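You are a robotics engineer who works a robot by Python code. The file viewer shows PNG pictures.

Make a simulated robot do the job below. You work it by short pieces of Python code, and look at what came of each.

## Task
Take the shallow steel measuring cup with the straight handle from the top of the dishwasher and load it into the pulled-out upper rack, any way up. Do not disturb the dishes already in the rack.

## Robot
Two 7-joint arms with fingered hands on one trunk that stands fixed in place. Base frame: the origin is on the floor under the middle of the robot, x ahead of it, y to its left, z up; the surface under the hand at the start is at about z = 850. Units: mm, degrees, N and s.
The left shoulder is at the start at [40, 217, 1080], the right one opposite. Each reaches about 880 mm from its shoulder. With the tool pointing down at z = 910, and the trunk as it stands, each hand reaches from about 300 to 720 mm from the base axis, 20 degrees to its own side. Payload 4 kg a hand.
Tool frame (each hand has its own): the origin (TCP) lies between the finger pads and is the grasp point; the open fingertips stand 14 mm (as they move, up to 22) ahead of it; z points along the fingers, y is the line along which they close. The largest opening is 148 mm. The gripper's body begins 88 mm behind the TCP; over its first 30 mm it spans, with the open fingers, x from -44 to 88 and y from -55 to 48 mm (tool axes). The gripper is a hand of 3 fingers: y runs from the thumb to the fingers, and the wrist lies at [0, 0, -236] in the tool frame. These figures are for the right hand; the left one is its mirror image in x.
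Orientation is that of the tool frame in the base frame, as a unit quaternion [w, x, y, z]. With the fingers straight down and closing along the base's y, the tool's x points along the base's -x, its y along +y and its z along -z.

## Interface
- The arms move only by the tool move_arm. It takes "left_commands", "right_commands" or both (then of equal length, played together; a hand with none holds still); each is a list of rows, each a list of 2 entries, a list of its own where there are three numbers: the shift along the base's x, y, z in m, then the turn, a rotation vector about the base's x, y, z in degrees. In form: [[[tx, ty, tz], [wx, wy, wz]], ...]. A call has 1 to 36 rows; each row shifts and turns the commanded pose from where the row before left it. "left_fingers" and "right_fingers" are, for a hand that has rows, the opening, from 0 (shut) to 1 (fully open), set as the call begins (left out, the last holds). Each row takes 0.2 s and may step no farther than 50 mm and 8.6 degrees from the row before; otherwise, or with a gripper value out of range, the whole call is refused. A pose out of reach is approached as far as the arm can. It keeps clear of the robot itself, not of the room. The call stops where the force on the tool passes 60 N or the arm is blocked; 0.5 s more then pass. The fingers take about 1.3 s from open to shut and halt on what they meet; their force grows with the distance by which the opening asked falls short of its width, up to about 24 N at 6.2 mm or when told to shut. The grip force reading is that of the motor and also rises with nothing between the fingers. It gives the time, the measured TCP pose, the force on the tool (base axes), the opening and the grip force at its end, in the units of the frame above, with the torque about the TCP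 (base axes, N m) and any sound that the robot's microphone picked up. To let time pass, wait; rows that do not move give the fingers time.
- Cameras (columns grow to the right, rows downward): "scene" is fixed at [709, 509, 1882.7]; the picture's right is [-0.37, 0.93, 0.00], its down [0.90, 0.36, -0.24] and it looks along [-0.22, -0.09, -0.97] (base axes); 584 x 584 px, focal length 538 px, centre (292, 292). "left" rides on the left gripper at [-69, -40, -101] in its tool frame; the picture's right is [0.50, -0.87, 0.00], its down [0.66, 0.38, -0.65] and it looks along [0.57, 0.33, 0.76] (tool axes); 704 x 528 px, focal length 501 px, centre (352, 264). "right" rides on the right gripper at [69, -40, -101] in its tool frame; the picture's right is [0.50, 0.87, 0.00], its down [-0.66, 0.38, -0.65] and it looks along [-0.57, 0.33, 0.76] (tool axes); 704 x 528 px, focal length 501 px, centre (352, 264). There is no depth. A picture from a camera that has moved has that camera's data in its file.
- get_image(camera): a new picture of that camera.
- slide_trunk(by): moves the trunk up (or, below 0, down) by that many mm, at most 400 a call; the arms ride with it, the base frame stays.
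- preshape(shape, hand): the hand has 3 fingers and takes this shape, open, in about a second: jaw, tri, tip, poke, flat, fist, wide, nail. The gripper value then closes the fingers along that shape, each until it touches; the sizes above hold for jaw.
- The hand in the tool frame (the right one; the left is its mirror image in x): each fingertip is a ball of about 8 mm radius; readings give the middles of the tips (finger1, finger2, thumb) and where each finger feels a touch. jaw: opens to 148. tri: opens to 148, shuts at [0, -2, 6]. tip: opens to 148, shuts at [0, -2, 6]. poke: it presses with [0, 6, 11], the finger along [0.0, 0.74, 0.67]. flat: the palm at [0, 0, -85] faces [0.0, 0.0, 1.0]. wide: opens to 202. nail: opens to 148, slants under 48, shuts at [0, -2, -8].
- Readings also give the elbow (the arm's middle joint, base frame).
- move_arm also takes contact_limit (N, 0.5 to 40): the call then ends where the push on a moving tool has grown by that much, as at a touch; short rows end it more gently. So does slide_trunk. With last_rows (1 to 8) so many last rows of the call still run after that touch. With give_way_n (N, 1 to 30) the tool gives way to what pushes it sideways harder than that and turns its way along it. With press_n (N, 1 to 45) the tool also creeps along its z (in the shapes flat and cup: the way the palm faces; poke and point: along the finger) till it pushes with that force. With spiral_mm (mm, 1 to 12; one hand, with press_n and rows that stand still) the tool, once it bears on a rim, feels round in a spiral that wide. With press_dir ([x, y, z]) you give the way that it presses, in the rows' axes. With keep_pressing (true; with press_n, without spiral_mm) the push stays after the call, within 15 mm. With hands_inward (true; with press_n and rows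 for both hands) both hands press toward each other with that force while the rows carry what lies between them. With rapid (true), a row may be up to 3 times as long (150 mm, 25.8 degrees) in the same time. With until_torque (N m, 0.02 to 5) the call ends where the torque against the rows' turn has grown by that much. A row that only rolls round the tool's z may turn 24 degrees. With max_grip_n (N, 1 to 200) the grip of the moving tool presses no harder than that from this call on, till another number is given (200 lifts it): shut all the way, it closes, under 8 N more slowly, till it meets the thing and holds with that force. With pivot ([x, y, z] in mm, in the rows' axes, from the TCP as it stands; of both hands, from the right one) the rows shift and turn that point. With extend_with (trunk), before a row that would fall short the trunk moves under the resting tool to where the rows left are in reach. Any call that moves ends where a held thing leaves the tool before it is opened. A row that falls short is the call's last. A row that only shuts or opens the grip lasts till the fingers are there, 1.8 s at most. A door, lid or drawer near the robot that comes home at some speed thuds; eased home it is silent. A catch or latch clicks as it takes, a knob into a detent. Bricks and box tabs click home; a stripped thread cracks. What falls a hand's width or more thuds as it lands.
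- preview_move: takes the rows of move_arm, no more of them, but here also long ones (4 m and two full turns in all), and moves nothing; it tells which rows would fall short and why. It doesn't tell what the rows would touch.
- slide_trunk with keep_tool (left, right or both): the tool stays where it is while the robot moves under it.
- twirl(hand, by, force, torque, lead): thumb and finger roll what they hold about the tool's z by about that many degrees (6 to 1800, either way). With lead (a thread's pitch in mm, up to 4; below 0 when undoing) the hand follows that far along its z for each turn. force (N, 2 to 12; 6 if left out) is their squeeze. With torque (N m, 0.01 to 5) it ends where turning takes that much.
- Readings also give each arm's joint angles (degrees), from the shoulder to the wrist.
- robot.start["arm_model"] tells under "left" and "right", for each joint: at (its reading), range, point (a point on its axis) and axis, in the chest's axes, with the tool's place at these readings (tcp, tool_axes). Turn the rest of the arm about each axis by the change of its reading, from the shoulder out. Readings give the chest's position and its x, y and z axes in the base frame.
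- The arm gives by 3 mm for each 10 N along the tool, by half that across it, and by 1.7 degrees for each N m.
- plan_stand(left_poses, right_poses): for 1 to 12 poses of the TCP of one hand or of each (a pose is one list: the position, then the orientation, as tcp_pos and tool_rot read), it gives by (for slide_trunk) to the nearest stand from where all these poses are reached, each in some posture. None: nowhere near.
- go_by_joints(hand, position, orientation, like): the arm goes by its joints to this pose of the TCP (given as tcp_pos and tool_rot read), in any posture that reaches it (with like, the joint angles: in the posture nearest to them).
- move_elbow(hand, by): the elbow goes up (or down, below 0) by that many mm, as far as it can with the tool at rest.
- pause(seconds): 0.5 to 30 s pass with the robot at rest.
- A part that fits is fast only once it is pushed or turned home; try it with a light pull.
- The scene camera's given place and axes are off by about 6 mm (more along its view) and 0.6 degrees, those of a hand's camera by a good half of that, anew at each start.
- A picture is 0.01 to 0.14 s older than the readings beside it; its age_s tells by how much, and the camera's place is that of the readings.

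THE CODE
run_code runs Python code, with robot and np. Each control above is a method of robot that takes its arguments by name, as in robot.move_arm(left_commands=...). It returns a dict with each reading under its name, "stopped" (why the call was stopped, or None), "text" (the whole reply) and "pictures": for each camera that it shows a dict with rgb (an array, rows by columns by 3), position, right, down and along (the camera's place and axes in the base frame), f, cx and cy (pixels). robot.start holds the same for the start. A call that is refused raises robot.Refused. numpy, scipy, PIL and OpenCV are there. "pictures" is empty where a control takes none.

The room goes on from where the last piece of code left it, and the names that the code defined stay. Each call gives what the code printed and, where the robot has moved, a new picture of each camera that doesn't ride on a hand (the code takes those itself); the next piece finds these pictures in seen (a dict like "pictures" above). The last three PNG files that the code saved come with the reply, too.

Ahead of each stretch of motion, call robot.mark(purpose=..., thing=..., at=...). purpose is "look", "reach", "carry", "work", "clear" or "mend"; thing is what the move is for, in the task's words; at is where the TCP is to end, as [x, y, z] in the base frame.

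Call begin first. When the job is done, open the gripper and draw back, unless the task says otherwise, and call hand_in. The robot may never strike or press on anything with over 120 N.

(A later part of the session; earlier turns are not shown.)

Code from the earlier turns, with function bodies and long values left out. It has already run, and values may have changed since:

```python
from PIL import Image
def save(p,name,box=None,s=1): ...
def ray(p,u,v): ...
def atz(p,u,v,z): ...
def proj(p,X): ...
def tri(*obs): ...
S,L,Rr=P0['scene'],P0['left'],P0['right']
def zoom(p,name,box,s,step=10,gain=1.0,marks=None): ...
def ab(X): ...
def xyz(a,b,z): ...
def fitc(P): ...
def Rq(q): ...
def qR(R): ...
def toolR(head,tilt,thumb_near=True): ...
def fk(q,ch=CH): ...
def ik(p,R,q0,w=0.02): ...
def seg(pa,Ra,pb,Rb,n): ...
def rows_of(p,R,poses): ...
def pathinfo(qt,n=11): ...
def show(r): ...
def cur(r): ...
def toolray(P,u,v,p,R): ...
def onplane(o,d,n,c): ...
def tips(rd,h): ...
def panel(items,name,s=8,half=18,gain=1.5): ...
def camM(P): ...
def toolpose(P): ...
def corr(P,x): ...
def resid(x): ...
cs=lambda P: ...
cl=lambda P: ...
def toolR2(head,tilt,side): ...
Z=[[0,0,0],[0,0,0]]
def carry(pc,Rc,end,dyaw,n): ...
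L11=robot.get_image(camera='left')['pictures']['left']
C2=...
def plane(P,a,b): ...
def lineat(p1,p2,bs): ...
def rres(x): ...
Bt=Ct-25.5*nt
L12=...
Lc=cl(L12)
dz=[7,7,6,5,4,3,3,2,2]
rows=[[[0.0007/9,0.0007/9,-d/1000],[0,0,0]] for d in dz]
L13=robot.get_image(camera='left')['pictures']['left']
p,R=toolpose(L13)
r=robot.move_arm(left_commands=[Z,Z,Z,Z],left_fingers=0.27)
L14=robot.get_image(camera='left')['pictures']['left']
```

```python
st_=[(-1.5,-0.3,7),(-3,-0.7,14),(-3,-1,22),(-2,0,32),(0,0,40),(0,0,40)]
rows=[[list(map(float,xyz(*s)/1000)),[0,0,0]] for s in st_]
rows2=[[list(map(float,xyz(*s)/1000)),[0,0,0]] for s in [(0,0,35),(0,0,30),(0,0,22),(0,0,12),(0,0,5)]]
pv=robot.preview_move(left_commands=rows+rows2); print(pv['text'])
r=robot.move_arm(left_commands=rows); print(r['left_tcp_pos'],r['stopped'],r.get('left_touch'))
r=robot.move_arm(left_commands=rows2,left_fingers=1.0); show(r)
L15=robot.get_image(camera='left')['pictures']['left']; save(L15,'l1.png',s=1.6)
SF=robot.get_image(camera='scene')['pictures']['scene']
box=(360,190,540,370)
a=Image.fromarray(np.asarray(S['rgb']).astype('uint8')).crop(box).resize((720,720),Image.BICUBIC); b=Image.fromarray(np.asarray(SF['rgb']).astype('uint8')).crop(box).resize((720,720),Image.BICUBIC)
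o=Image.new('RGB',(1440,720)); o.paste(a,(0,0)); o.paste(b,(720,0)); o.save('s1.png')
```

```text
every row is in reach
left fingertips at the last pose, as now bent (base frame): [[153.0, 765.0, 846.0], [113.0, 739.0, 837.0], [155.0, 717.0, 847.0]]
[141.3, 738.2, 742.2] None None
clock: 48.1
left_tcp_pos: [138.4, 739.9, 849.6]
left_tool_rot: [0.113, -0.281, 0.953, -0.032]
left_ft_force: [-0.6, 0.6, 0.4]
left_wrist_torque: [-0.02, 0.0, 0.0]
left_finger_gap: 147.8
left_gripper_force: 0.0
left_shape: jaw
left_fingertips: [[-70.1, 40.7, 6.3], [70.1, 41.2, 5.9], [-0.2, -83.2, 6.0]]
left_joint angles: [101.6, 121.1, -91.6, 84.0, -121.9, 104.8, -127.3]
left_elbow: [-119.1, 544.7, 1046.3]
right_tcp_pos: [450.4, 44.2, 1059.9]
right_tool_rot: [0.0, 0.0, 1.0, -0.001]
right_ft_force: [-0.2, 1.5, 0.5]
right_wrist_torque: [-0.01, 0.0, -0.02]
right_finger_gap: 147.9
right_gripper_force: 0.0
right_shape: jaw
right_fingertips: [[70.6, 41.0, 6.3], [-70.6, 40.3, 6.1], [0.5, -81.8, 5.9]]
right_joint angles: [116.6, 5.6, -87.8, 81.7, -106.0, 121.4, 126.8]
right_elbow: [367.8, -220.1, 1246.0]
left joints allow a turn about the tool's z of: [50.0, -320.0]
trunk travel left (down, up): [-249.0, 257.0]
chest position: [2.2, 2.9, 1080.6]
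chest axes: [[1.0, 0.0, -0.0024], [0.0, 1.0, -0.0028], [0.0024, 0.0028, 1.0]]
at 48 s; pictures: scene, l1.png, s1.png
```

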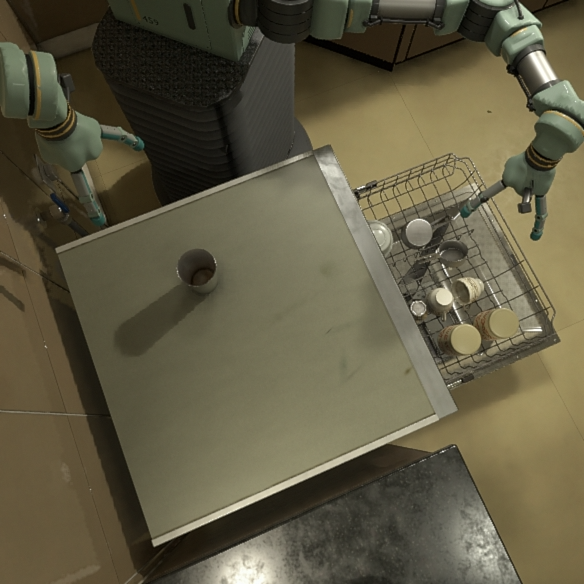

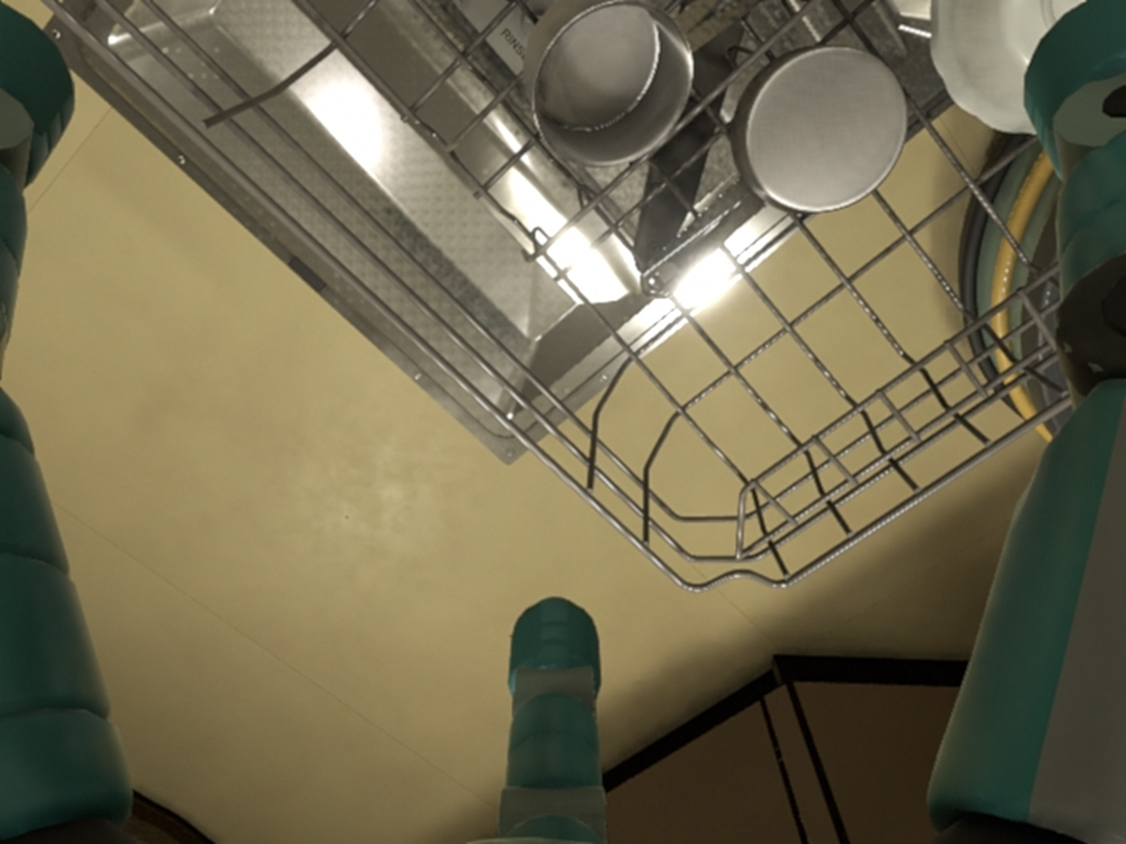

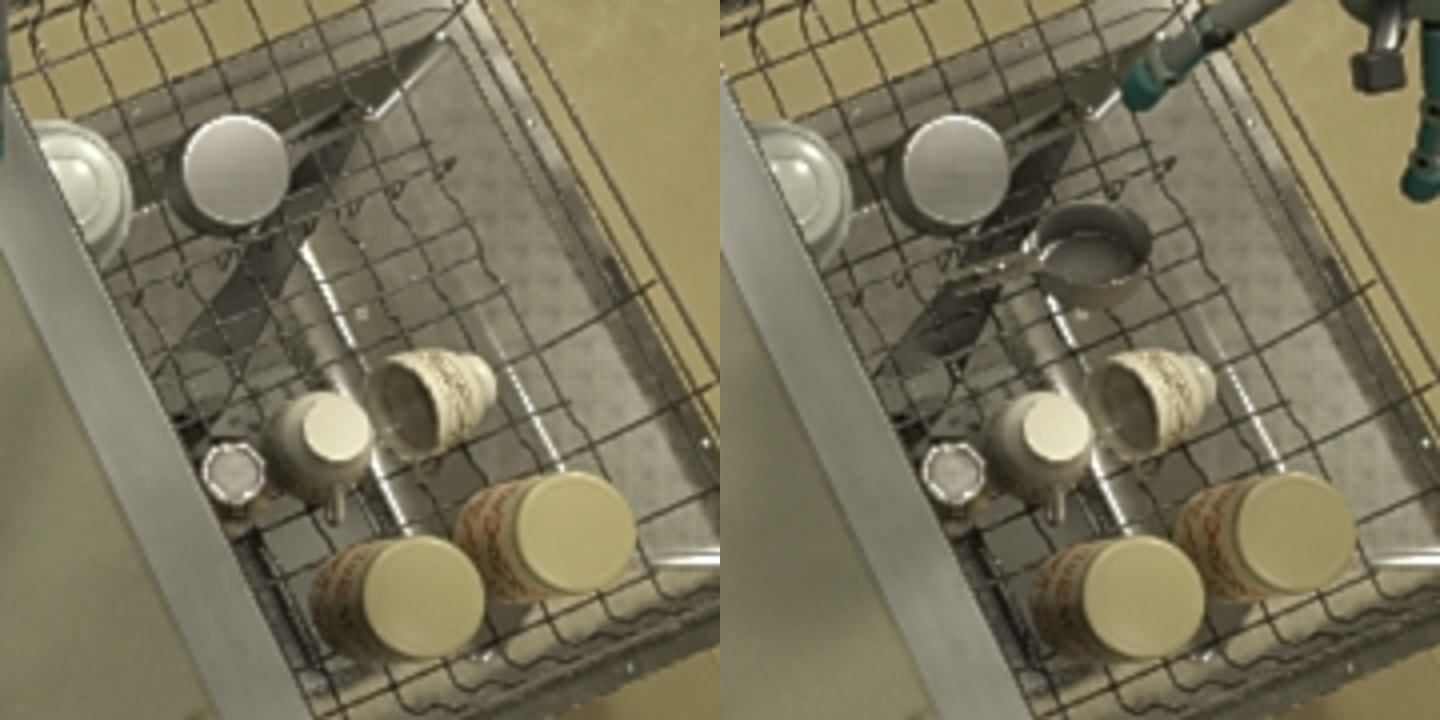

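Request:
hand_in()

```text
Handed in.
```

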